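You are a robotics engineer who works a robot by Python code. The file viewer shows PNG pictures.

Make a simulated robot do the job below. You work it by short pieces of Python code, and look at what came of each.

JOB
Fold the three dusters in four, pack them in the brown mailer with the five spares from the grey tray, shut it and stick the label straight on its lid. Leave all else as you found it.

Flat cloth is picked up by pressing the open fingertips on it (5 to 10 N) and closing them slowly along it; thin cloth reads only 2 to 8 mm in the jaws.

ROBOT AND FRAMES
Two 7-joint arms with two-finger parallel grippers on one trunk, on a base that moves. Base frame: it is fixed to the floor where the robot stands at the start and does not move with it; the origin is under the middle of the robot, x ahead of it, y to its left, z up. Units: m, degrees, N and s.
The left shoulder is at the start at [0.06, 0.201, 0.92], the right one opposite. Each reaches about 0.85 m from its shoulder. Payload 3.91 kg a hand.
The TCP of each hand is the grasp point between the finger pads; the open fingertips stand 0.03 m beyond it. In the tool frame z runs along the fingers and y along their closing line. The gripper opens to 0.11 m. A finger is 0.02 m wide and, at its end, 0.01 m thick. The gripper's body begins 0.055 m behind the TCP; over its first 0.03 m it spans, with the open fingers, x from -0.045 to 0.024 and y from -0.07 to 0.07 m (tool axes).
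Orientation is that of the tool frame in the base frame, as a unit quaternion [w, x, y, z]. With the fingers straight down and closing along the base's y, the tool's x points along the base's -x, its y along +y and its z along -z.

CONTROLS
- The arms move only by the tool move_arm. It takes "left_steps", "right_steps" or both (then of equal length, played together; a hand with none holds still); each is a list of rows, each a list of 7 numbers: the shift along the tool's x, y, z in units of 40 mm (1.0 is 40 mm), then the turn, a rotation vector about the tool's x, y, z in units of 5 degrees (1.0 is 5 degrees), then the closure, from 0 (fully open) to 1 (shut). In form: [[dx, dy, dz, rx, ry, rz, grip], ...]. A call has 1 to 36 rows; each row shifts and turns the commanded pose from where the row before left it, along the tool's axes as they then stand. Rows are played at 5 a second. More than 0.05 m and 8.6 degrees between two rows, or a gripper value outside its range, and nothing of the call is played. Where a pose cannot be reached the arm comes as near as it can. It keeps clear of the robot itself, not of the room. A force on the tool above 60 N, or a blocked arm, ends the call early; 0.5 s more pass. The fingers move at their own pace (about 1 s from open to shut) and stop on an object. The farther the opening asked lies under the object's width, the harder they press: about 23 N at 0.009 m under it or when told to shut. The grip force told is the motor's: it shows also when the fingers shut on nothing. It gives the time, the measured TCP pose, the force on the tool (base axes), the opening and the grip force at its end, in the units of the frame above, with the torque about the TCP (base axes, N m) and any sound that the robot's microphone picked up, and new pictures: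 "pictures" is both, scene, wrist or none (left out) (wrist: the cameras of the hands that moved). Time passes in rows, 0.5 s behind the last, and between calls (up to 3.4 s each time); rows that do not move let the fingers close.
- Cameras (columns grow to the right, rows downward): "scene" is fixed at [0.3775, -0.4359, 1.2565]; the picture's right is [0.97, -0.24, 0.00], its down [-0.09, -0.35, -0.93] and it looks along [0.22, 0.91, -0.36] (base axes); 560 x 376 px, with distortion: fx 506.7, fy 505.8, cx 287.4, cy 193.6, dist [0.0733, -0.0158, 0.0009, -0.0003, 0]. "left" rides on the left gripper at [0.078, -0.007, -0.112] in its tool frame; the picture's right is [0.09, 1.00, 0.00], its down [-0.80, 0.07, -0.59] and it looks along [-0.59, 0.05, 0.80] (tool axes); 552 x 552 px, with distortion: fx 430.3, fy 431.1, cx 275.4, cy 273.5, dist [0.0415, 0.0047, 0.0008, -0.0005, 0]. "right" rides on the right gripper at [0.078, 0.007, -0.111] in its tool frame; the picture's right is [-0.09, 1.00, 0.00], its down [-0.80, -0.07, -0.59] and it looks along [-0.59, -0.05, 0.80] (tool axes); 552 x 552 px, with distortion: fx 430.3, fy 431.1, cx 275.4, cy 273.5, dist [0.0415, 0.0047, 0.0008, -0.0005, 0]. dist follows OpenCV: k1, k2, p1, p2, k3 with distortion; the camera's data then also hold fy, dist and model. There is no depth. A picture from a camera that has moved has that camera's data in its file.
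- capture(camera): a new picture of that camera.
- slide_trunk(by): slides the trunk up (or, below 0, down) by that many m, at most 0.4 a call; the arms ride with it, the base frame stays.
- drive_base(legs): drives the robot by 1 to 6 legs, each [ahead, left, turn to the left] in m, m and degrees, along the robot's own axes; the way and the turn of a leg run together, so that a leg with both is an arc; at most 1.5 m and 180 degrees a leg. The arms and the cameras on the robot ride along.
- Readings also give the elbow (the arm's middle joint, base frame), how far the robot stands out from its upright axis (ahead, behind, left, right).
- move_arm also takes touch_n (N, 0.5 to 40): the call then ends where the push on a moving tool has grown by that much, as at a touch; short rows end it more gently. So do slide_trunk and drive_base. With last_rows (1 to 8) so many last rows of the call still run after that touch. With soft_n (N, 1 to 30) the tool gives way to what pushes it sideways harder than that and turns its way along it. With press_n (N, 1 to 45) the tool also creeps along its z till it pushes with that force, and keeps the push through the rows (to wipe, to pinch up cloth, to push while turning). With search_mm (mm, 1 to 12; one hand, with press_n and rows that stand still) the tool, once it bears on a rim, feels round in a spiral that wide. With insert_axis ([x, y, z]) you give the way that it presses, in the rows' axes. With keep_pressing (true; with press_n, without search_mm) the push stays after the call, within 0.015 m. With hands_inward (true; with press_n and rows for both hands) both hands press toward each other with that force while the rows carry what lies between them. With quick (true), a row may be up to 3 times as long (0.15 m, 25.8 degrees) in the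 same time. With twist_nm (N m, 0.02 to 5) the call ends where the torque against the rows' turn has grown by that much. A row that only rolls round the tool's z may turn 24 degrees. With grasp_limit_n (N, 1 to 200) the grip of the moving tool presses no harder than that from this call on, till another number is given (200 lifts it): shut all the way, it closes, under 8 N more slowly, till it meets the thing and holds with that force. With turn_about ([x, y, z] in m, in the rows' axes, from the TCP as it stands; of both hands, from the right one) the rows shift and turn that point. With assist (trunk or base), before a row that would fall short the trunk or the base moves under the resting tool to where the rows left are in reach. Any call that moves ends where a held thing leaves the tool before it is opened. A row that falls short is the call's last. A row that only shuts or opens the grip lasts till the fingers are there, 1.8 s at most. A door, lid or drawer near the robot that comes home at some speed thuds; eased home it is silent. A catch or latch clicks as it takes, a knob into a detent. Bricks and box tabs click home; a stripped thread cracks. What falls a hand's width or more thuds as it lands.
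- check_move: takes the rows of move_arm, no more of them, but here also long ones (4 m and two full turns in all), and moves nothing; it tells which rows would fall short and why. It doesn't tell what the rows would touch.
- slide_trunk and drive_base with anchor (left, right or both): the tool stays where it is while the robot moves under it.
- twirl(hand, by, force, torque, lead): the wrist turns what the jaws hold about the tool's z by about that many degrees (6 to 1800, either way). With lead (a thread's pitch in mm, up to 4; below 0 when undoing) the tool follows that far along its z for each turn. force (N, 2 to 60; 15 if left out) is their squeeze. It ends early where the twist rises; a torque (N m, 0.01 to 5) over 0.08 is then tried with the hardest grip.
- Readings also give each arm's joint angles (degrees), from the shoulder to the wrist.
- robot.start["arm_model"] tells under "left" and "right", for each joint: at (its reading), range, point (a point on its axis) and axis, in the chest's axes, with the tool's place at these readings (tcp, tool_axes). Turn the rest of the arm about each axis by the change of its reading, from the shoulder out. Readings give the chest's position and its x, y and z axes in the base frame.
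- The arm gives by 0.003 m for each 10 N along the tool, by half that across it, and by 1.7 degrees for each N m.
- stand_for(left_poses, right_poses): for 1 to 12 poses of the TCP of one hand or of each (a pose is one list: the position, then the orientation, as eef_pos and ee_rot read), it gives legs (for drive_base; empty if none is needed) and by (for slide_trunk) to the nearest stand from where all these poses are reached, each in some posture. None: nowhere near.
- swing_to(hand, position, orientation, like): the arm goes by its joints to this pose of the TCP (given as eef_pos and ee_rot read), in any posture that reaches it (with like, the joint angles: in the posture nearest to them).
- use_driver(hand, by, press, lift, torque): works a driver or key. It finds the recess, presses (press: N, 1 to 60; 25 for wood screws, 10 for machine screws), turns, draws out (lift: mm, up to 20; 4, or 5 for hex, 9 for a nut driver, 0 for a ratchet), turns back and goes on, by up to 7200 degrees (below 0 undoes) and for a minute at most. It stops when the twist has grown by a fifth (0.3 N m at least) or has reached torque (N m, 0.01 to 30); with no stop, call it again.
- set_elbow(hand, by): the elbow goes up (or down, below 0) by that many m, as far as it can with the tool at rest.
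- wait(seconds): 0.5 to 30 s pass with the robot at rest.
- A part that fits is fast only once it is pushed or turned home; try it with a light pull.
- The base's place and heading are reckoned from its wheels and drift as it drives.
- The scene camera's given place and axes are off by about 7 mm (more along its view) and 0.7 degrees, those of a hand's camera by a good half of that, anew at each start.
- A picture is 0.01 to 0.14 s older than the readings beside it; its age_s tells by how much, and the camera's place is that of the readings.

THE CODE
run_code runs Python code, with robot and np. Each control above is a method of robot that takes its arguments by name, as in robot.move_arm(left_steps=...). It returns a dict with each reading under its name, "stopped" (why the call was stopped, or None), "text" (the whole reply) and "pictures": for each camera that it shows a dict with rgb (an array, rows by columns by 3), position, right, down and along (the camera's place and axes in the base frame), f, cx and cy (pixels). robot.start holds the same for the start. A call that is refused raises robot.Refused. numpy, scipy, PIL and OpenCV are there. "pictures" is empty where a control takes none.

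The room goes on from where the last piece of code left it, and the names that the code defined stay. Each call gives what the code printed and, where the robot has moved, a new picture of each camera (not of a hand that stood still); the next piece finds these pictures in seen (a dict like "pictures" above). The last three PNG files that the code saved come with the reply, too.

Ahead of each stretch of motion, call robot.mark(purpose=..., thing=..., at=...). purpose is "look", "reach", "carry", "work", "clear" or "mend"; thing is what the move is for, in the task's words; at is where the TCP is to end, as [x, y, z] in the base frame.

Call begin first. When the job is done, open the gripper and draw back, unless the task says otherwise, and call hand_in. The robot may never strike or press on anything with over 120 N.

Request:
begin()

```text
The code runs in /workdir/runs/start0.
t: 0.0
left_eef_pos: [0.3157, 0.4902, 0.9364]
left_ee_rot: [0.0, 0.0, 1.0, 0.0]
left_force: [0.0, 0.0, 0.0]
left_torque: [0.0, 0.0, 0.0]
left_gripper_width: 0.11
left_gripper_force: 0.0
left_joint angles: [34.2, 1.6, -3.2, 93.9, -16.5, 72.6, -34.1]
left_elbow: [0.068, 0.322, 1.235]
right_eef_pos: [0.3057, 0.0463, 0.9934]
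right_ee_rot: [0.0, -0.001, 1.0, 0.001]
right_force: [0.0, 0.0, 0.0]
right_torque: [0.0, 0.0, 0.0]
right_gripper_width: 0.11
right_gripper_force: 0.1
right_joint angles: [-47.2, 22.3, 7.9, 93.6, -14.5, 81.2, 59.2]
right_elbow: [0.147, -0.22, 1.246]
trunk travel left (down, up): [-0.364, 0.226]
robot x, y, heading: [0.0016, 0.0005, -0.2]
stands out: [0.37, 0.29, 0.56, 0.3]
chest position: [0.001, 0.001, 0.9197]
chest axes: [[1.0, 0.0, -0.0011], [0.0, 1.0, -0.0011], [0.0011, 0.0011, 1.0]]
at 0 s; pictures: scene, right, left
```

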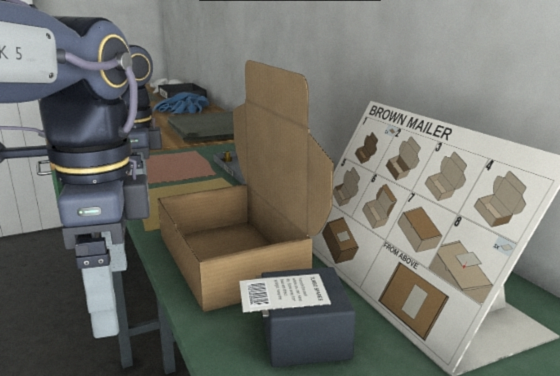

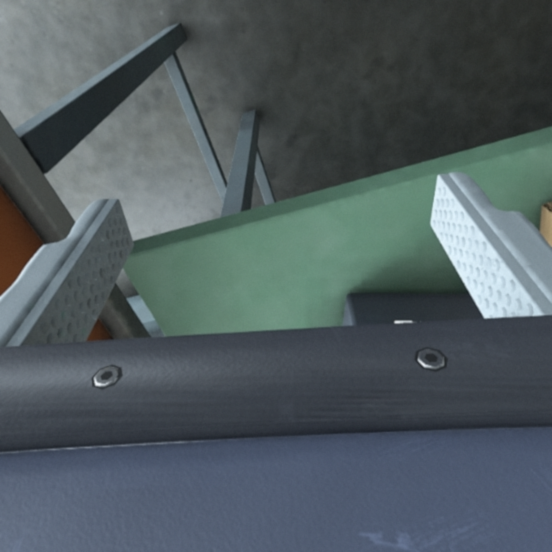

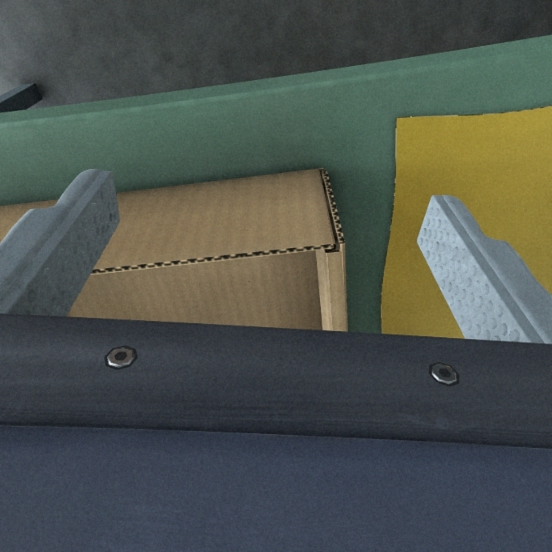

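```python
from PIL import Image
import cv2
print(robot.start.keys())
for k,v in robot.start.items():
    if k not in('pictures','text'): print(k,v)
for k,p in robot.start['pictures'].items():
    print(k,{a:b for a,b in p.items() if a!='rgb'})
im=robot.start['pictures']['scene']['rgb']
Image.fromarray(im).resize((1680,1128),Image.LANCZOS).save('s.png')
Image.fromarray(im[90:376,310:560]).resize((1250,1430),Image.LANCZOS).save('s2.png')
print([m for m in dir(robot) if not m.startswith('_')])
```

```text
dict_keys(['stopped', 'text', 't', 'left_eef_pos', 'left_ee_rot', 'left_force', 'left_torque', 'left_gripper_width', 'left_gripper_force', 'left_joint angles', 'left_elbow', 'right_eef_pos', 'right_ee_rot', 'right_force', 'right_torque', 'right_gripper_width', 'right_gripper_force', 'right_joint angles', 'right_elbow', 'trunk travel left (down, up)', 'robot x, y, heading', 'stands out', 'chest position', 'chest axes', 'pictures', 'arm_model'])
stopped None
t 0.0
left_eef_pos [0.3157, 0.4902, 0.9364]
left_ee_rot [0.0, 0.0, 1.0, 0.0]
left_force [0.0, 0.0, 0.0]
left_torque [0.0, 0.0, 0.0]
left_gripper_width 0.11
left_gripper_force 0.0
left_joint angles [34.2, 1.6, -3.2, 93.9, -16.5, 72.6, -34.1]
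left_elbow [0.068, 0.322, 1.235]
right_eef_pos [0.3057, 0.0463, 0.9934]
right_ee_rot [0.0, -0.001, 1.0, 0.001]
right_force [0.0, 0.0, 0.0]
right_torque [0.0, 0.0, 0.0]
right_gripper_width 0.11
right_gripper_force 0.1
right_joint angles [-47.2, 22.3, 7.9, 93.6, -14.5, 81.2, 59.2]
right_elbow [0.147, -0.22, 1.246]
trunk travel left (down, up) [-0.364, 0.226]
robot x, y, heading [0.0016, 0.0005, -0.2]
stands out [0.37, 0.29, 0.56, 0.3]
chest position [0.001, 0.001, 0.9197]
chest axes [[1.0, 0.0, -0.0011], [0.0, 1.0, -0.0011], [0.0011, 0.0011, 1.0]]
arm_model {'left': {'at': [34.17, 1.62, -3.22, 93.92, -16.5, 72.64, -34.05], 'range': [[-129.0, 129.0], [-84.0, 118.0], [-147.0, 147.0], [2.0, 152.0], [-164.0, 164.0], [-115.0, 115.0], [-172.0, 172.0]], 'point': [[0.0592, 0.1454, -0.1507], [0.059, 0.2004, 0.0005], [0.0613, 0.2366, 0.0952], [0.0666, 0.321, 0.3162], [0.1456, 0.3744, 0.2866], [0.3134, 0.488, 0.2237], [0.3135, 0.4881, 0.1537]], 'axis': [[-0.001, 0.3419, 0.9397], [-0.5613, 0.7775, -0.2835], [-0.0224, -0.3567, -0.934], [-0.607, 0.7472, -0.2708], [-0.791, -0.5351, 0.2965], [-0.5602, 0.8284, 0.0005], [-0.0013, -0.0014, 1.0]], 'slides': [False, False, False, False, False, False, False], 'tcp': [0.3137, 0.4883, 0.0187], 'tool_axes': [[-1.0, -0.0003, -0.0013], [-0.0003, 1.0, 0.0015], [0.0013, 0.0014, -1.0]]}, 'right': {'at': [-47.21, 22.26, 7.88, 93.61, -14.47, 81.23, 59.19], 'range': [[-129.0, 129.0], [-84.0, 118.0], [-147.0, 147.0], [2.0, 152.0], [-164.0, 164.0], [-115.0, 115.0], [-172.0, 172.0]], 'point': [[0.0592, -0.147, -0.1511], [0.059, -0.2024, 0.0001], [0.085, -0.2082, 0.0979], [0.1456, -0.2217, 0.3262], [0.1961, -0.1368, 0.3113], [0.3032, 0.0436, 0.2797], [0.3033, 0.0438, 0.2097]], 'axis': [[0.001, 0.3439, -0.939], [-0.7342, 0.6378, 0.2328], [0.2563, -0.0572, 0.9649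], [-0.8135, 0.5264, 0.2473], [0.5049, 0.8502, -0.149], [-0.8598, 0.5107, 0.0001], [0.0017, 0.0031, -1.0]], 'slides': [False, False, False, False, False, False, False], 'tcp': [0.3035, 0.0442, 0.0747], 'tool_axes': [[-1.0, -0.0018, -0.0017], [-0.0018, 1.0, 0.0031], [0.0017, 0.0031, -1.0]]}}
scene {'position': array([ 0.3775, -0.4359,  1.2565]), 'right': array([ 0.9716, -0.2367,  0.    ]), 'down': array([-0.0855, -0.3511, -0.9324]), 'along': array([ 0.2207,  0.9059, -0.3613]), 'f': 506.7, 'cx': 287.4, 'cy': 193.6, 'fy': 505.8, 'dist': array([ 0.0733, -0.0158,  0.0009, -0.0003,  0.    ]), 'model': 'radial', 'age_s': 0.046}
right {'position': array([0.228, 0.053, 1.105]), 'right': array([0.0861, 0.9963, 0.0022]), 'down': array([ 0.8014, -0.0706,  0.594 ]), 'along': array([ 0.5919, -0.0493, -0.8045]), 'f': 430.3, 'cx': 275.4, 'cy': 273.5, 'fy': 431.1, 'dist': array([ 0.0415,  0.0047,  0.0008, -0.0005,  0.    ]), 'model': 'radial', 'age_s': 0.017}
left {'position': array([0.2382, 0.4833, 1.0478]), 'right': array([-8.850e-02,  9.961e-01,  5.000e-04]), 'down': array([0.8014, 0.0709, 0.594 ]), 'along': array([ 0.5916,  0.0529, -0.8046]), 'f': 430.3, 'cx': 275.4, 'cy': 273.5, 'fy': 431.1, 'dist': array([ 0.0415,  0.0047,  0.0008, -0.0005,  0.    ]), 'model': 'radial', 'age_s': 0.025}
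['Refused', 'start']
at 0 s; pictures: s.png, s2.png
```

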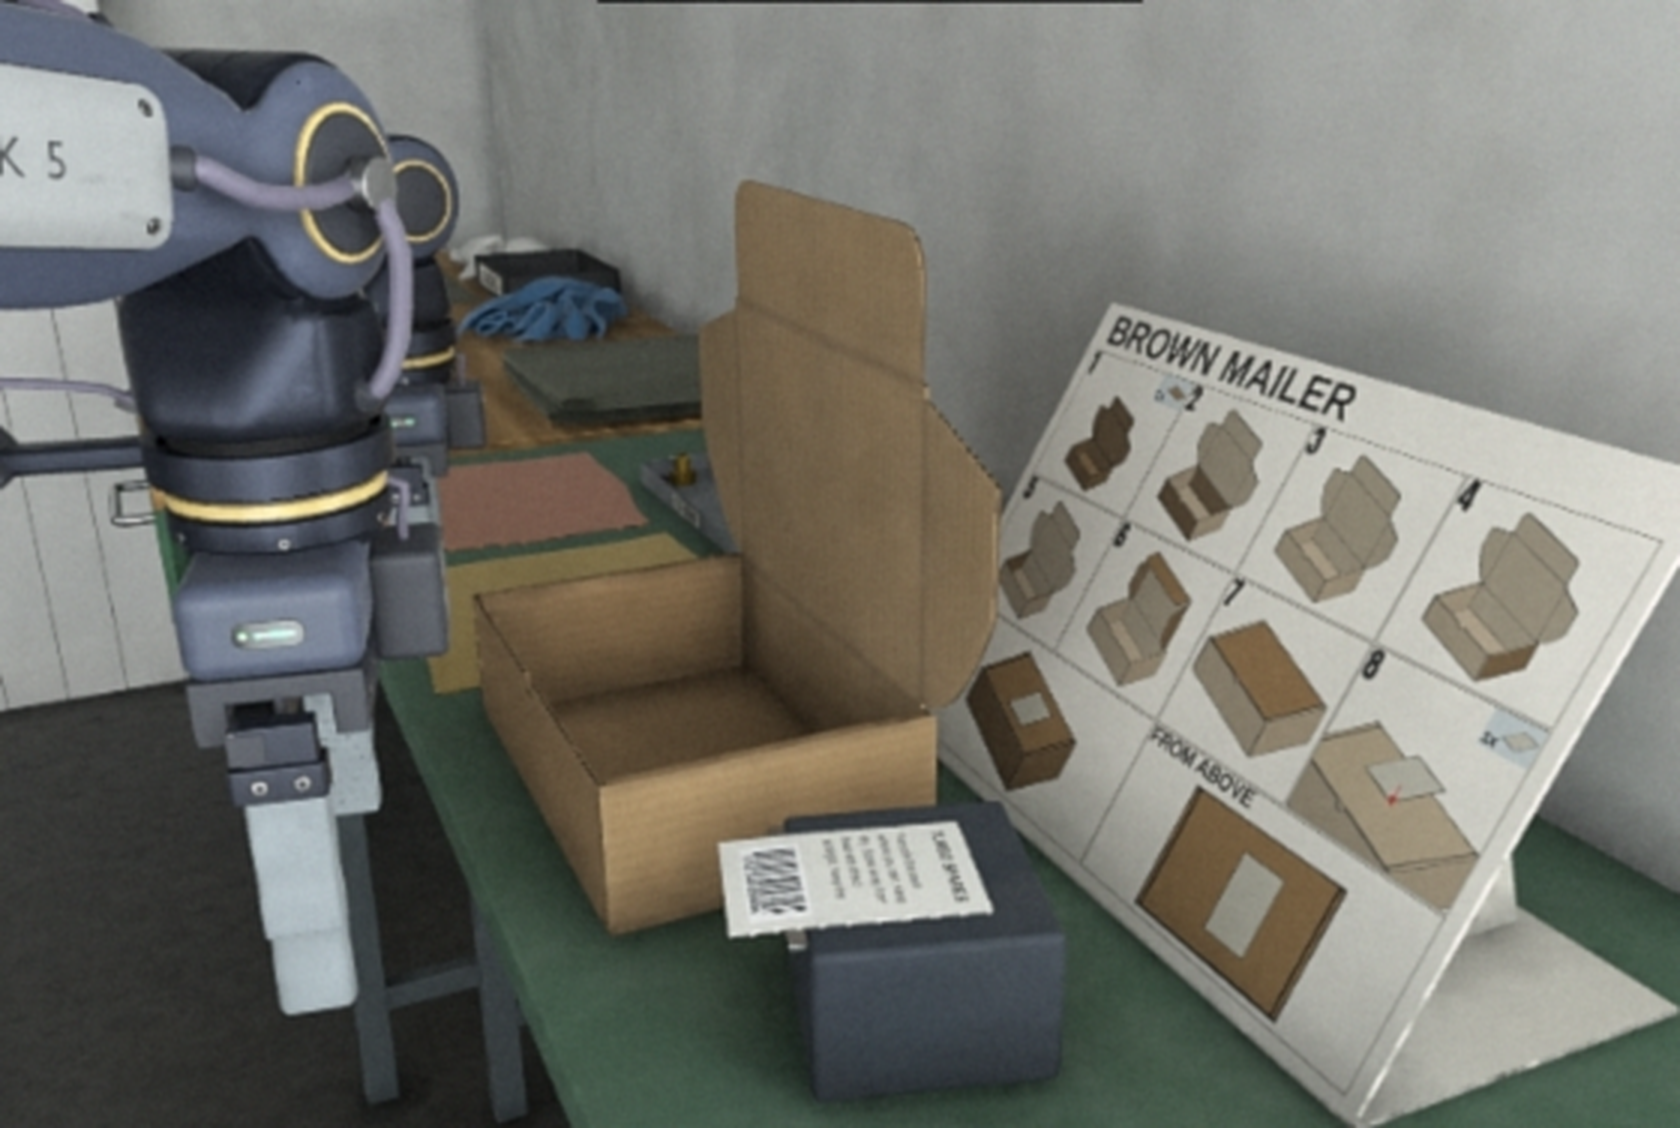

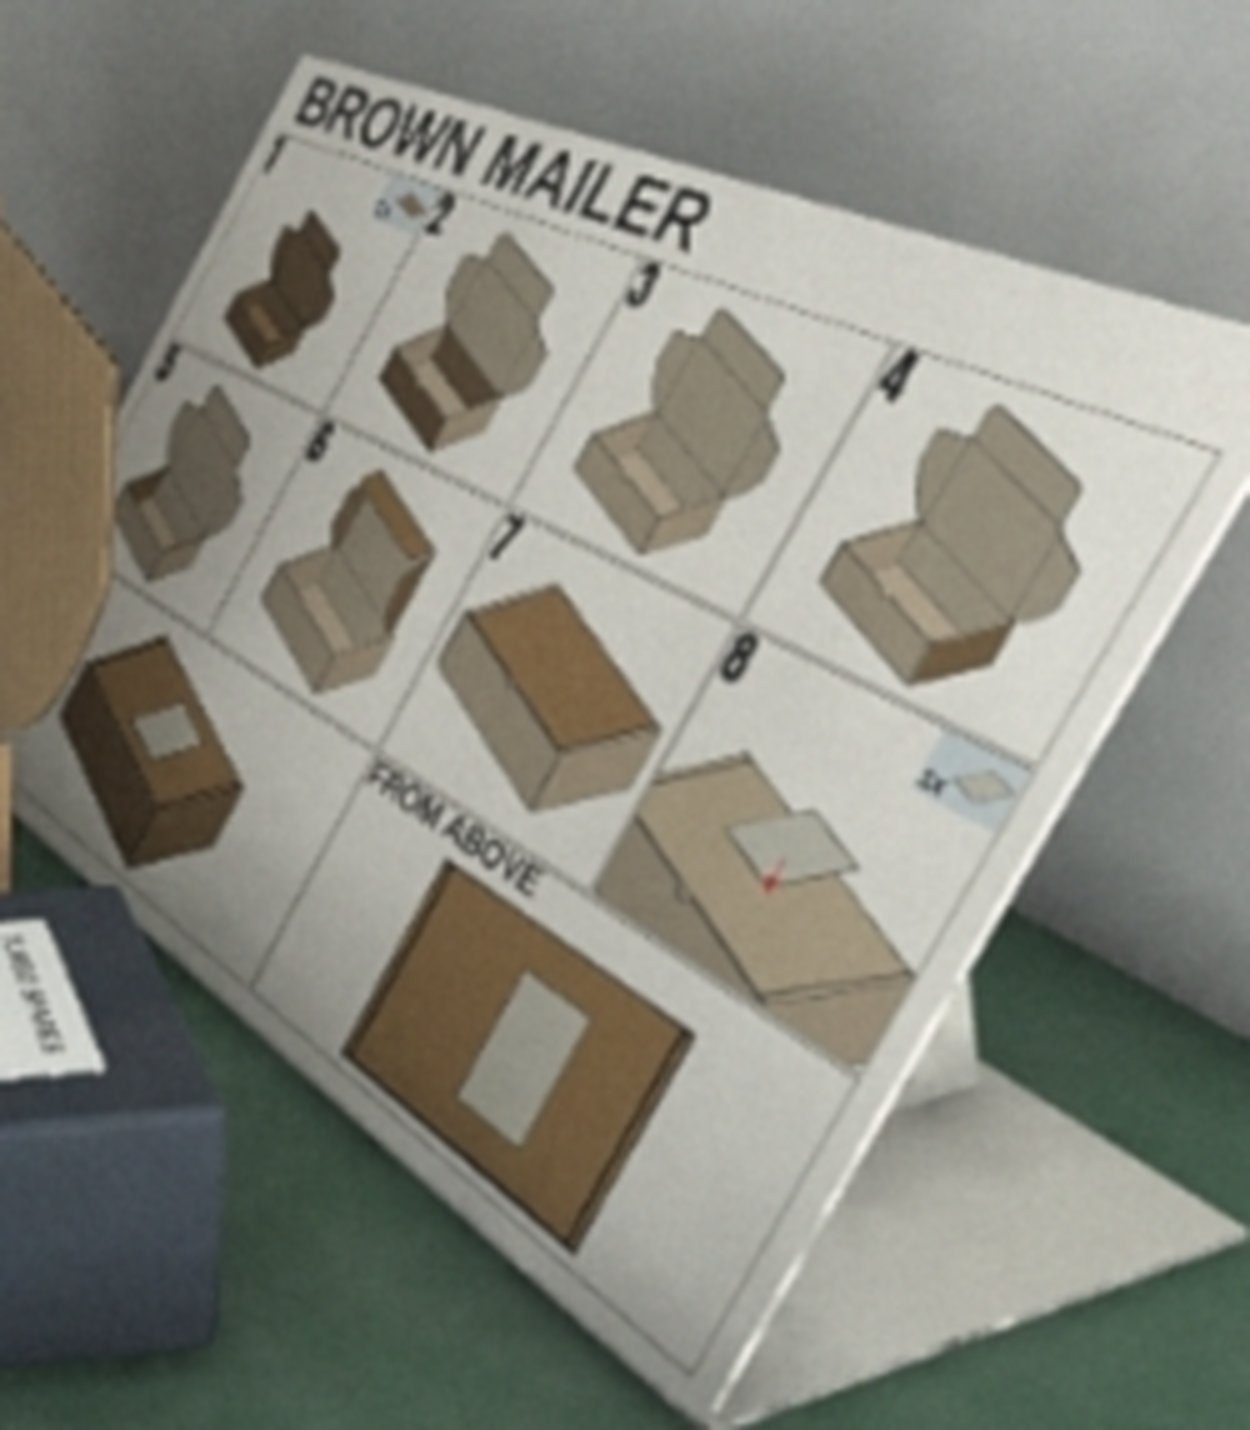

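```python
from scipy.spatial.transform import Rotation as Rot
np.set_printoptions(precision=4,suppress=True,linewidth=160)
def K(p): return np.array([[p['f'],0,p['cx']],[0,p.get('fy',p['f']),p['cy']],[0,0,1.]])
def RC(p): return np.array([p['right'],p['down'],p['along']],float)
def ray(p,u,v):
    n=cv2.undistortPoints(np.array([[[u,v]]],float),K(p),np.array(p['dist'],float))[0,0]
    d=RC(p).T@np.array([n[0],n[1],1.]); return np.array(p['position'],float),d/np.linalg.norm(d)
def onz(p,u,v,z):
    o,d=ray(p,u,v); return o+d*(z-o[2])/d[2]
def proj(p,X):
    X=np.atleast_2d(np.array(X,float)); c=(X-p['position'])@RC(p).T
    return cv2.projectPoints(c,np.zeros(3),np.zeros(3),K(p),np.array(p['dist'],float))[0].reshape(-1,2)
def tri(*obs):
    A=np.zeros((3,3));b=np.zeros(3);rs=[]
    for p,u,v in obs:
        o,d=ray(p,u,v);M=np.eye(3)-np.outer(d,d);A+=M;b+=M@o;rs.append((o,M))
    X=np.linalg.solve(A,b);return X,[round(float(np.linalg.norm(M@(X-o))),4) for o,M in rs]
def avg(cam,n=6):
    ps=[robot.capture(camera=cam)['pictures'][cam] for i in range(n)]
    p=dict(ps[-1]);p['rgb']=np.mean([q['rgb'].astype(float) for q in ps],0).round().astype(np.uint8);return p
from PIL import ImageDraw
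def crop(p,box=None,s=3,name='c.png',pts=None,grid=True,gain=1):
    im=p['rgb']
    if box is None: box=(0,0,im.shape[1],im.shape[0])
    x0,y0,x1,y1=box
    a=np.clip(im[y0:y1,x0:x1].astype(float)*gain,0,255).astype(np.uint8)
    I=Image.fromarray(a).resize((int((x1-x0)*s),int((y1-y0)*s)),Image.BICUBIC);d=ImageDraw.Draw(I)
    st=10 if s>=5 else (20 if s>=3 else 50)
    if grid:
        for x in range(-(-x0//st)*st,x1,st):
            X=(x-x0+.5)*s;d.line([(X,0),(X,8)],fill=(255,255,0));d.text((X+2,8),str(x),fill=(255,255,0))
            for y in range(-(-y0//st)*st,y1,st):
                Y=(y-y0+.5)*s;d.point([(X,Y),(X+1,Y),(X,Y+1),(X+1,Y+1)],fill=(0,255,255))
        for y in range(-(-y0//st)*st,y1,st):
            Y=(y-y0+.5)*s;d.line([(0,Y),(8,Y)],fill=(255,255,0));d.text((10,Y-5),str(y),fill=(255,255,0))
    if pts is not None:
        for u,v in pts:
            X=(u-x0+.5)*s;Y=(v-y0+.5)*s;d.ellipse([X-3,Y-3,X+3,Y+3],outline=(255,0,0))
    I.save(name)
S0=avg('scene',8);L0=avg('left',3);R0=avg('right',3)
crop(S0,(120,40,360,376),5,'a.png');crop(L0,(200,50,552,350),4,'b.png');crop(S0,(130,70,260,230),9,'c.png')
```

```text
at 0 s; pictures: a.png, b.png, c.png
```

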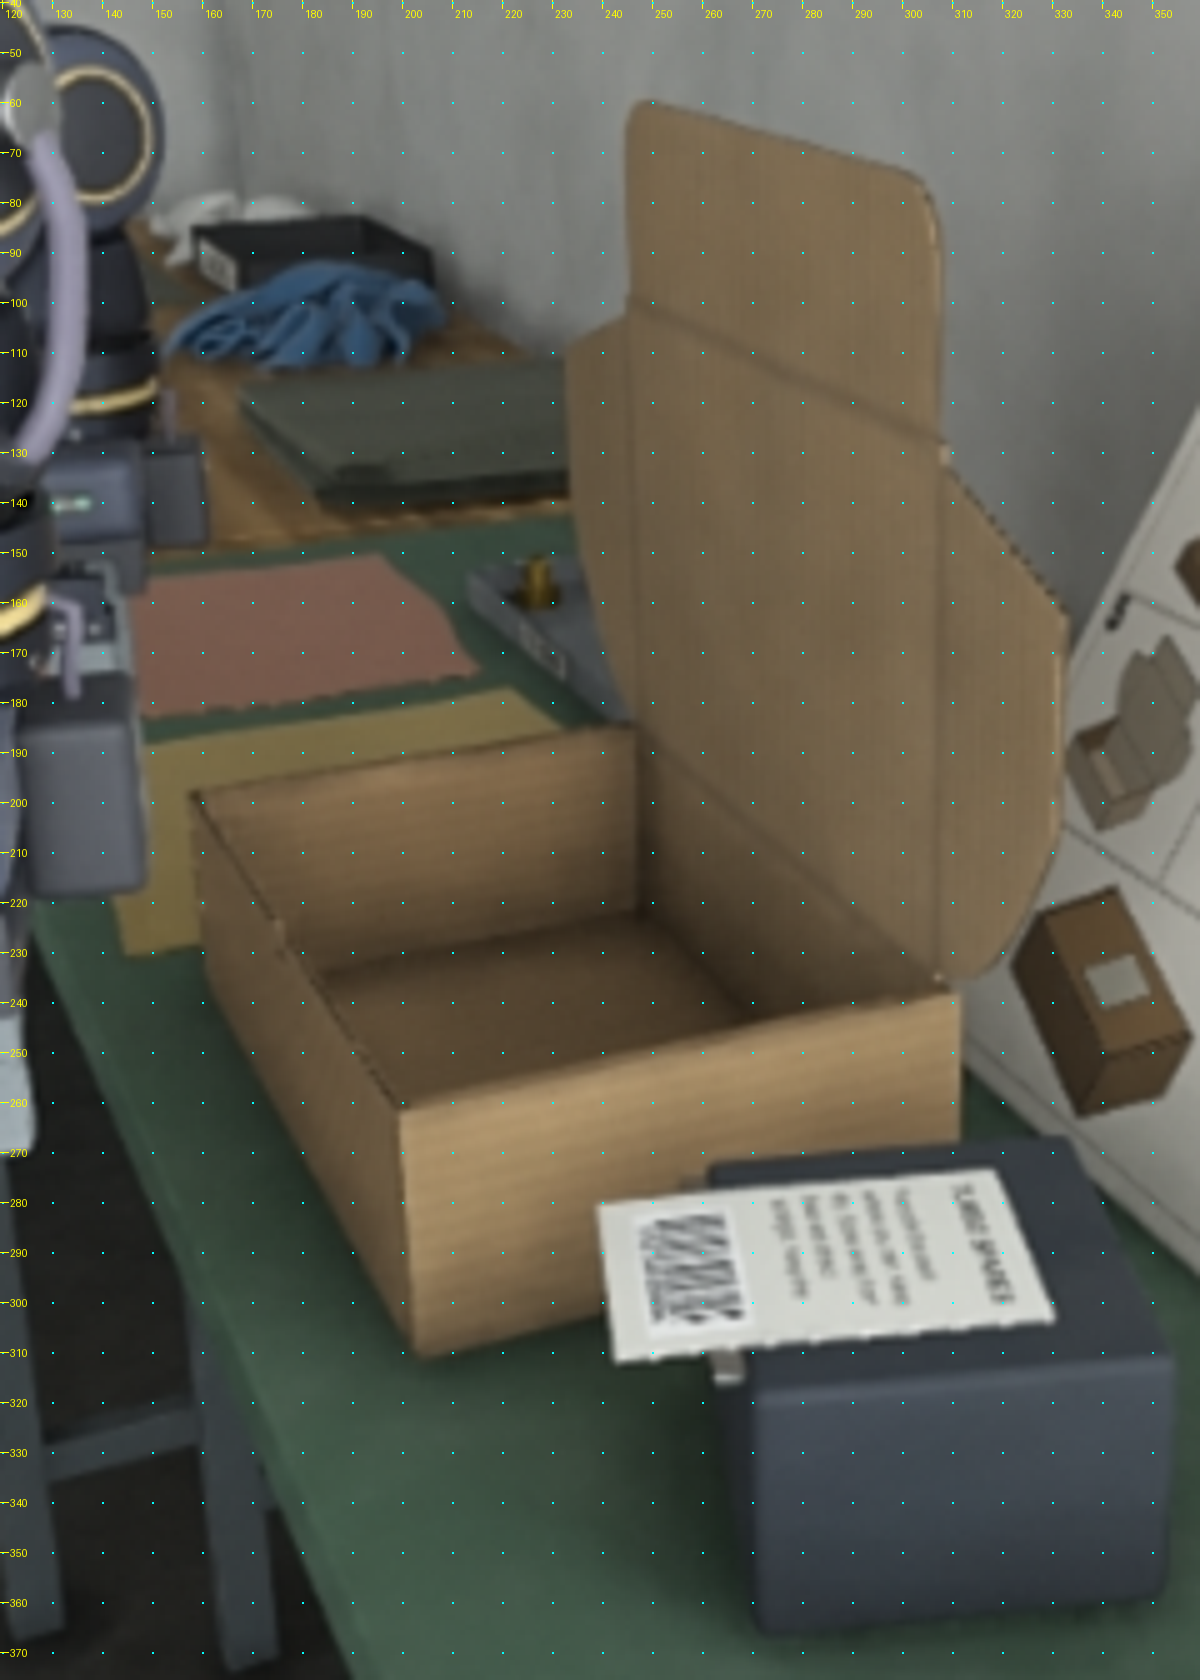

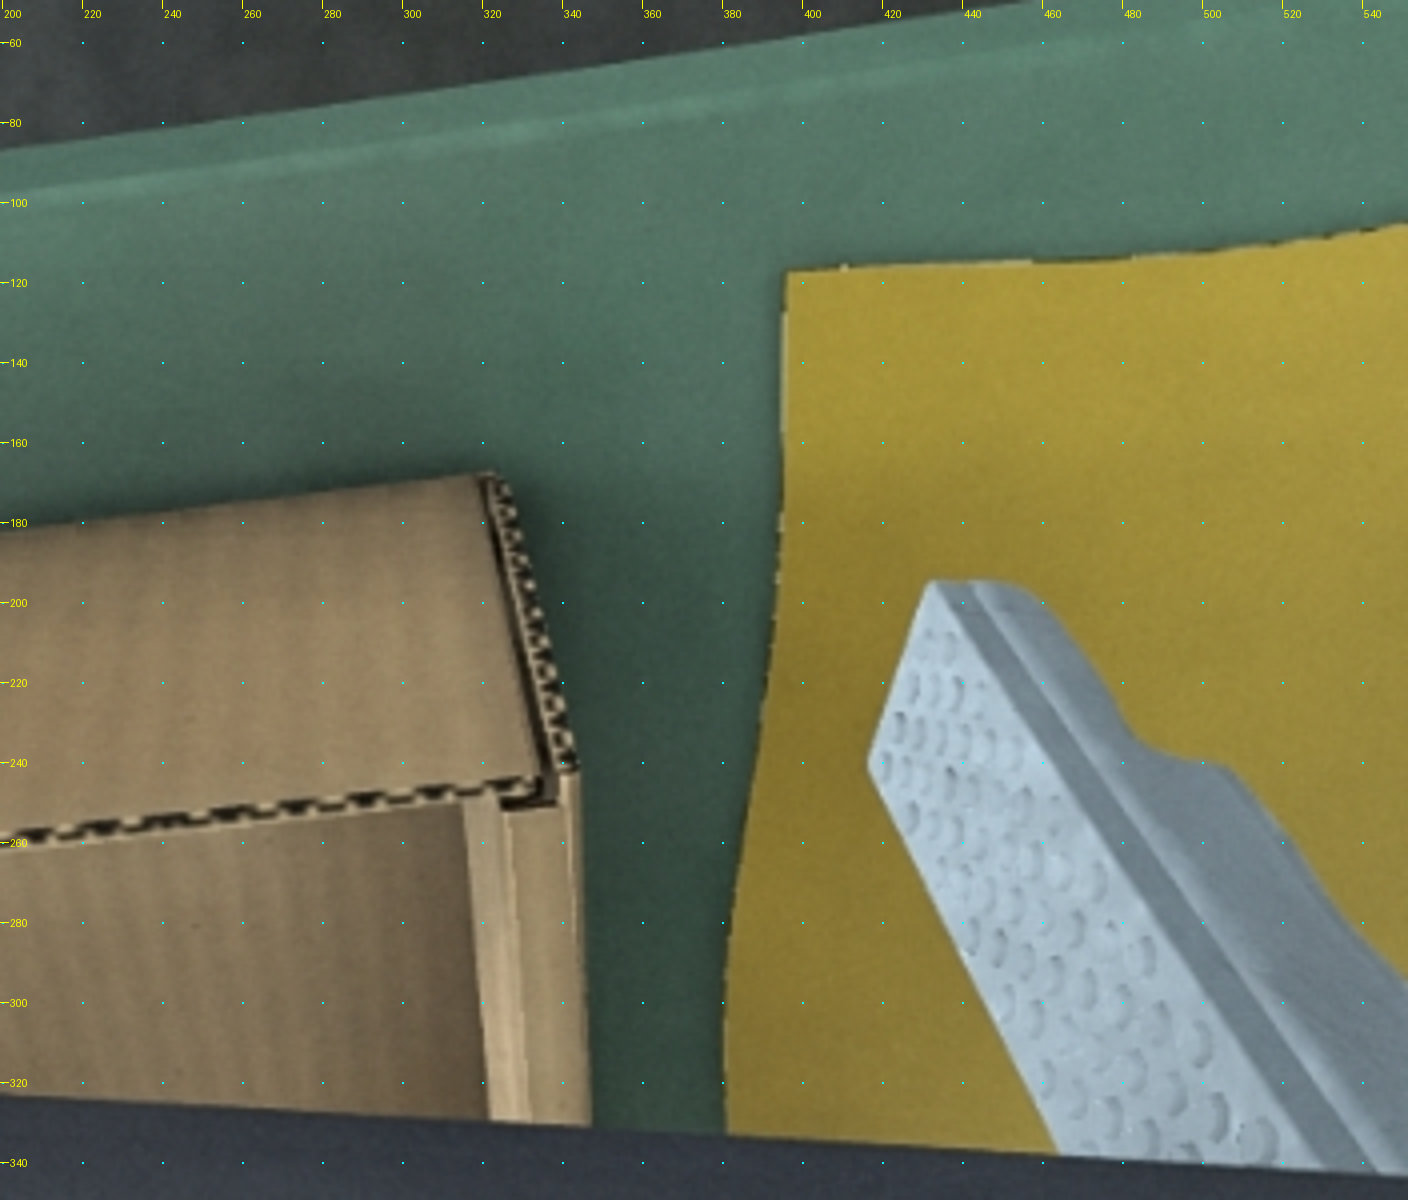

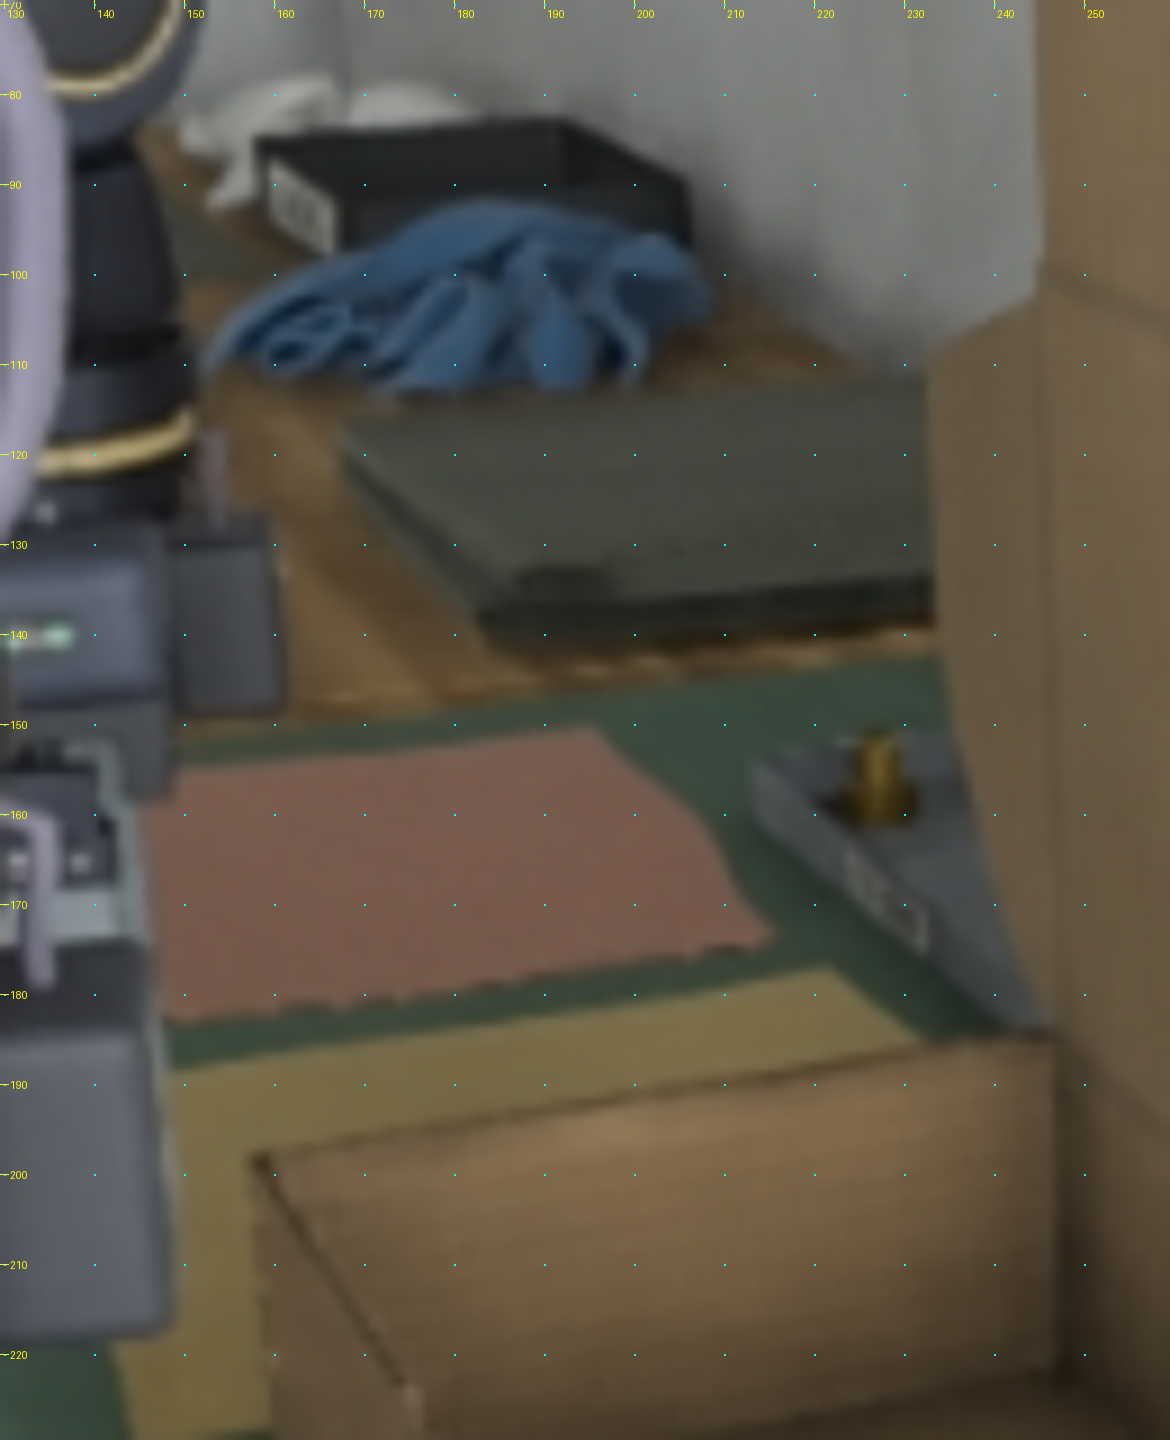

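```python
print('box FL top',tri((S0,157.5,198),(L0,343,242)))
print('yellow corner',tri((S0,144.3,230.5),(L0,396,117)))
print('box FL bot',tri((S0,160.5,236),(L0,324,168)))
for zt in (0.80,0.82,0.84):
  print(zt)
  for n,(u,v) in dict(boxFRb=(202.5,311),ybl=(221.5,177),yfr=(144.3,230.5),rbl=(195.5,150),rbr=(215.5,174),tray=(213,161),disp1=(271,366),disp2=(352,358),board=(453,376),b2=(312,255),te1=(190,375),te2=(126,226)).items(): print('  ',n,onz(S0,u,v,zt))
```

```text
box FL top (array([0.3449, 0.5248, 0.8844]), [0.0059, 0.0059])
yellow corner (array([0.3109, 0.5579, 0.804 ]), [0.006, 0.006])
box FL bot (array([0.3433, 0.5228, 0.8039]), [0.0056, 0.0056])
0.8
   boxFRb [0.4086 0.2488 0.8   ]
   ybl [0.5118 0.8728 0.8   ]
   yfr [0.3156 0.5721 0.8   ]
   rbl [0.4625 1.1537 0.8   ]
   rbr [0.4987 0.9019 0.8   ]
   tray [0.5045 1.0235 0.8   ]
   disp1 [0.486  0.1007 0.8   ]
   disp2 [0.5955 0.0906 0.8   ]
   board [0.7093 0.0294 0.8   ]
   b2 [0.6253 0.384  0.8   ]
   te1 [0.3814 0.1097 0.8   ]
   te2 [0.2778 0.6046 0.8   ]
0.82
   boxFRb [0.4072 0.2188 0.82  ]
   ybl [0.5059 0.8155 0.82  ]
   yfr [0.3183 0.5279 0.82  ]
   rbl [0.4588 1.084  0.82  ]
   rbr [0.4934 0.8433 0.82  ]
   tray [0.4989 0.9595 0.82  ]
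   disp1 [0.4812 0.0772 0.82  ]
   disp2 [0.586  0.0675 0.82  ]
   board [0.6947 0.009  0.82  ]
   b2 [0.6144 0.3481 0.82  ]
   te1 [0.3813 0.0858 0.82  ]
   te2 [0.2822 0.559  0.82  ]
0.84
   boxFRb [0.4059 0.1888 0.84  ]
   ybl [0.5001 0.7582 0.84  ]
   yfr [0.321  0.4838 0.84  ]
   rbl [0.4551 1.0144 0.84  ]
   rbr [0.4881 0.7847 0.84  ]
   tray [0.4934 0.8956 0.84  ]
   disp1 [0.4765 0.0537 0.84  ]
   disp2 [0.5764 0.0444 0.84  ]
   board [ 0.6802 -0.0114  0.84  ]
   b2 [0.6036 0.3121 0.84  ]
   te1 [0.3811 0.0619 0.84  ]
   te2 [0.2866 0.5135 0.84  ]
at 0 s; pictures: none, as the robot has not moved
```

```python
ZT=0.804
a=onz(L0,10,124,ZT);b=onz(L0,480,59,ZT);c=onz(R0,135,252,ZT);d=onz(R0,545,139,ZT)
print(a,b,c,d)
for p,q in((a,b),(c,d),(c,b)): print(np.degrees(np.arctan2(-(q-p)[0],(q-p)[1])))
TH=np.radians(12);U=np.array([np.cos(TH),np.sin(TH),0]);V=np.array([-np.sin(TH),np.cos(TH),0]);Z=np.array([0,0,1.])
def T(X): X=np.array(X,float);return np.stack([X@U,X@V,X@Z],-1)
def B(u,v,z): return u*U+v*V+z*Z
for n,X in dict(a=a,b=b,c=c,d=d,leg1=onz(S0,170,372,0),leg2=onz(S0,127,366,0),rleg1=onz(R0,178,32,0),rleg2=onz(R0,252,115,0),
  FLt=onz(S0,157.5,198,.884),FRt=onz(S0,199.5,261.5,.884),BRt=onz(S0,311.5,238,.884),BLt=onz(S0,246,184.5,.884),FRb=onz(S0,202.5,311,ZT),
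  yfr=onz(S0,144.3,230.5,ZT),ybl=onz(S0,221.5,177,ZT),rbr=onz(S0,215.5,174,ZT),rbl=onz(S0,195.5,150,ZT),tray=onz(S0,213,161,ZT),tend=onz(S0,200,146,ZT),
  Lbox=onz(L0,324,168,ZT),Lbox2=onz(L0,2,206,ZT),Ly=onz(L0,396,117,ZT)).items(): print(n,T(X))
```

```text
[0.3284 0.3446 0.804 ] [0.2735 0.591  0.804 ] [ 0.417  -0.0802  0.804 ] [0.35   0.2317 0.804 ]
12.564299934184286
12.122965202354903
12.067203008399746
a [0.3929 0.2688 0.804 ]
b [0.3904 0.5212 0.804 ]
c [ 0.3912 -0.1651  0.804 ]
d [0.3905 0.1539 0.804 ]
leg1 [0.5418 1.0085 0.    ]
leg2 [0.4106 1.1095 0.    ]
rleg1 [ 0.311  -0.2436  0.    ]
rleg2 [ 0.5277 -0.1434  0.    ]
FLt [0.4531 0.4513 0.884 ]
FRt [0.4531 0.1632 0.884 ]
BRt [0.6429 0.1602 0.884 ]
BLt [0.6391 0.4482 0.884 ]
FRb [0.4499 0.1526 0.804 ]
yfr [0.4264 0.4852 0.804 ]
ybl [0.6786 0.7364 0.804 ]
rbr [0.6719 0.7672 0.804 ]
rbl [0.6886 1.0188 0.804 ]
tray [0.7025 0.8839 0.804 ]
tend [0.7149 1.0577 0.804 ]
Lbox [0.4383 0.4397 0.804 ]
Lbox2 [0.4399 0.2395 0.804 ]
Ly [0.4138 0.4806 0.804 ]
at 0 s; pictures: none, as the robot has not moved
```

```python
TH=np.radians(12.1);U=np.array([np.cos(TH),np.sin(TH),0]);V=np.array([-np.sin(TH),np.cos(TH),0])
ST=dict(robot.start)
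def upd(r,show=True):
    ST.update({k:v for k,v in r.items() if k!='pictures'})
    if show: rep(r)
    return r
def rep(r):
    print('t',r.get('t'),'stopped:',r.get('stopped'))
    for h in('left','right'):
        if h+'_eef_pos' in r:
            print(' ',h,'T',T(r[h+'_eef_pos']),'F',T(r[h+'_force']).round(1),'w',r[h+'_gripper_width'],'gf',r[h+'_gripper_force'],'q',r[h+'_joint angles'])
    known=('t:','left_','right_','trunk travel','robot x','stands out','chest')
    for l in r['text'].split('\n'):
        if l.strip() and not l.startswith(known): print('  >',l)
robot.mark(purpose='reach',thing='dusters',at=list(B(0.40,0.72,1.15)))
r=upd(robot.slide_trunk(by=0.16))
x,y,hd=ST['robot x, y, heading'];D=B(0.06,0.68,0)[:2]-[x,y];dth=TH-np.radians(hd);m=np.radians(hd)+dth/2
leg=np.array([[np.cos(m),np.sin(m)],[-np.sin(m),np.cos(m)]])@D/np.sinc(dth/2/np.pi);print(leg)
r=upd(robot.drive_base(legs=[[float(leg[0]),float(leg[1]),float(np.degrees(dth))]]))
print(r['text'])
```

```text
t 2.5 stopped: None
  left T [0.4117 0.4136 1.0962] F [0.2 0.1 0. ] w 0.11 gf 0.2 q [33.4, 1.7, -4.0, 93.8, -16.4, 72.8, -34.1]
  right T [ 0.3086 -0.0191  1.1528] F [ 0.2 -0.  -0.2] w 0.11 gf 0.0 q [-47.0, 22.3, 8.1, 93.7, -14.6, 81.3, 59.2]
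[-0.0149  0.6835]
t 6.6 stopped: None
  left T [0.3806 1.1613 1.0962] F [0.3 0.3 0.1] w 0.11 gf 0.0 q [33.4, 1.7, -4.0, 93.8, -16.4, 72.8, -34.1]
  right T [0.3659 0.7174 1.1533] F [ 0.   0.1 -0.2] w 0.11 gf 0.1 q [-47.0, 22.3, 8.2, 93.5, -14.5, 81.4, 59.3]
t: 6.6
left_eef_pos: [0.1287, 1.2153, 1.0962]
left_ee_rot: [-0.001, -0.1, 0.995, -0.001]
left_force: [0.2, 0.3, 0.1]
left_torque: [-0.04, 0.04, 0.0]
left_gripper_width: 0.11
left_gripper_force: 0.0
left_joint angles: [33.4, 1.7, -4.0, 93.8, -16.4, 72.8, -34.1]
left_elbow: [-0.08, 1.001, 1.395]
right_eef_pos: [0.2074, 0.7782, 1.1533]
right_ee_rot: [-0.001, -0.101, 0.995, 0.0]
right_force: [0.0, 0.1, -0.2]
right_torque: [-0.01, 0.01, -0.01]
right_gripper_width: 0.11
right_gripper_force: 0.1
right_joint angles: [-47.0, 22.3, 8.2, 93.5, -14.5, 81.4, 59.3]
right_elbow: [0.106, 0.485, 1.406]
trunk travel left (down, up): [-0.524, 0.066]
robot x, y, heading: [-0.0808, 0.6665, 11.7]
stands out: [0.37, 0.29, 0.56, 0.3]
chest position: [-0.0819, 0.6729, 1.0795]
chest axes: [[0.9799, 0.1997, -0.0011], [-0.1997, 0.9799, -0.0013], [0.0008, 0.0015, 1.0]]
at 7 s; pictures: scene, right, left
```

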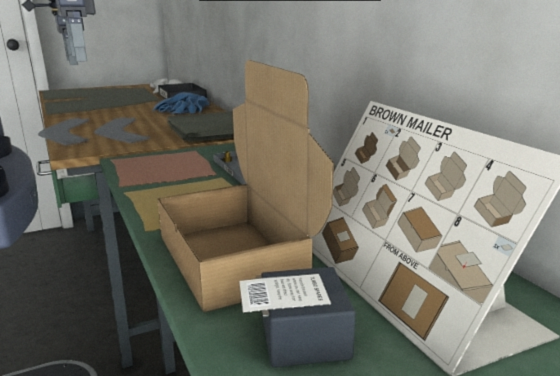

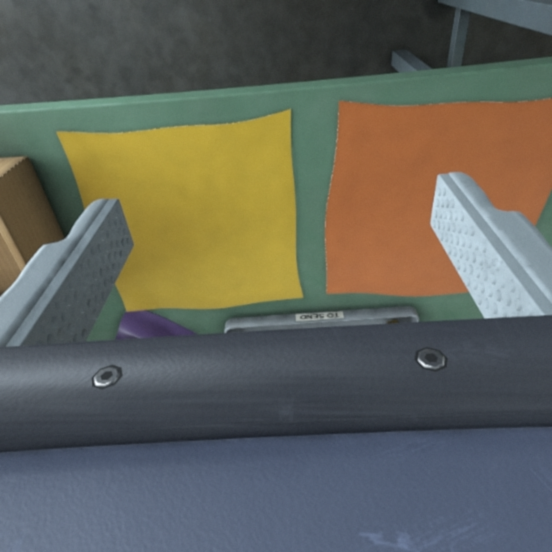

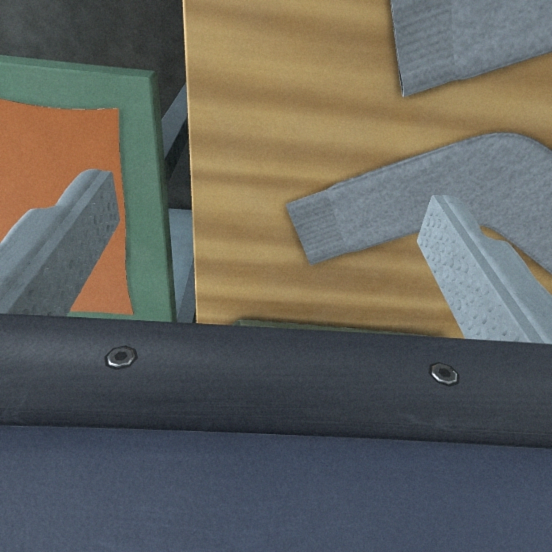

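```python
R1=avg('right',4);L1=avg('left',3);S1=avg('scene',6)
crop(R1,(0,60,300,350),4.5,'a.png');crop(R1,(270,60,552,350),4.5,'b.png');crop(S1,(0,60,270,260),5.5,'c.png')
for n,(p,u,v) in dict(y_nr=(R1,56,131),y_nl=(R1,290,109),y_fl=(R1,303,297),y_fr=(R1,126,311),o_nr=(R1,339,100),o_fr=(R1,326,293),o_nl=(L1,118,108),o_fl=(L1,132,315),box=(R1,27,157),purple=(R1,126,313),tray1=(R1,225,322),tray2=(R1,416,307),tc=(L1,153,77),wood=(L1,183,2),wood2=(L1,197,320)).items(): print(n,T(onz(p,u,v,ZT)))
```

```text
y_nr [0.4185 0.4799 0.804 ]
y_nl [0.4182 0.728  0.804 ]
y_fl [0.6708 0.7269 0.804 ]
y_fr [0.6719 0.4762 0.804 ]
o_nr [0.4144 0.7785 0.804 ]
o_fr [0.6668 0.7588 0.804 ]
o_nl [0.4265 1.0224 0.804 ]
o_fl [0.6776 1.0048 0.804 ]
box [0.4432 0.4375 0.804 ]
purple [0.6756 0.4751 0.804 ]
tray1 [0.7066 0.6116 0.804 ]
tray2 [0.704  0.8838 0.804 ]
tc [0.3978 1.0561 0.804 ]
wood [0.3413 1.085  0.804 ]
wood2 [0.6799 1.0851 0.804 ]
at 7 s; pictures: a.png, b.png, c.png
```

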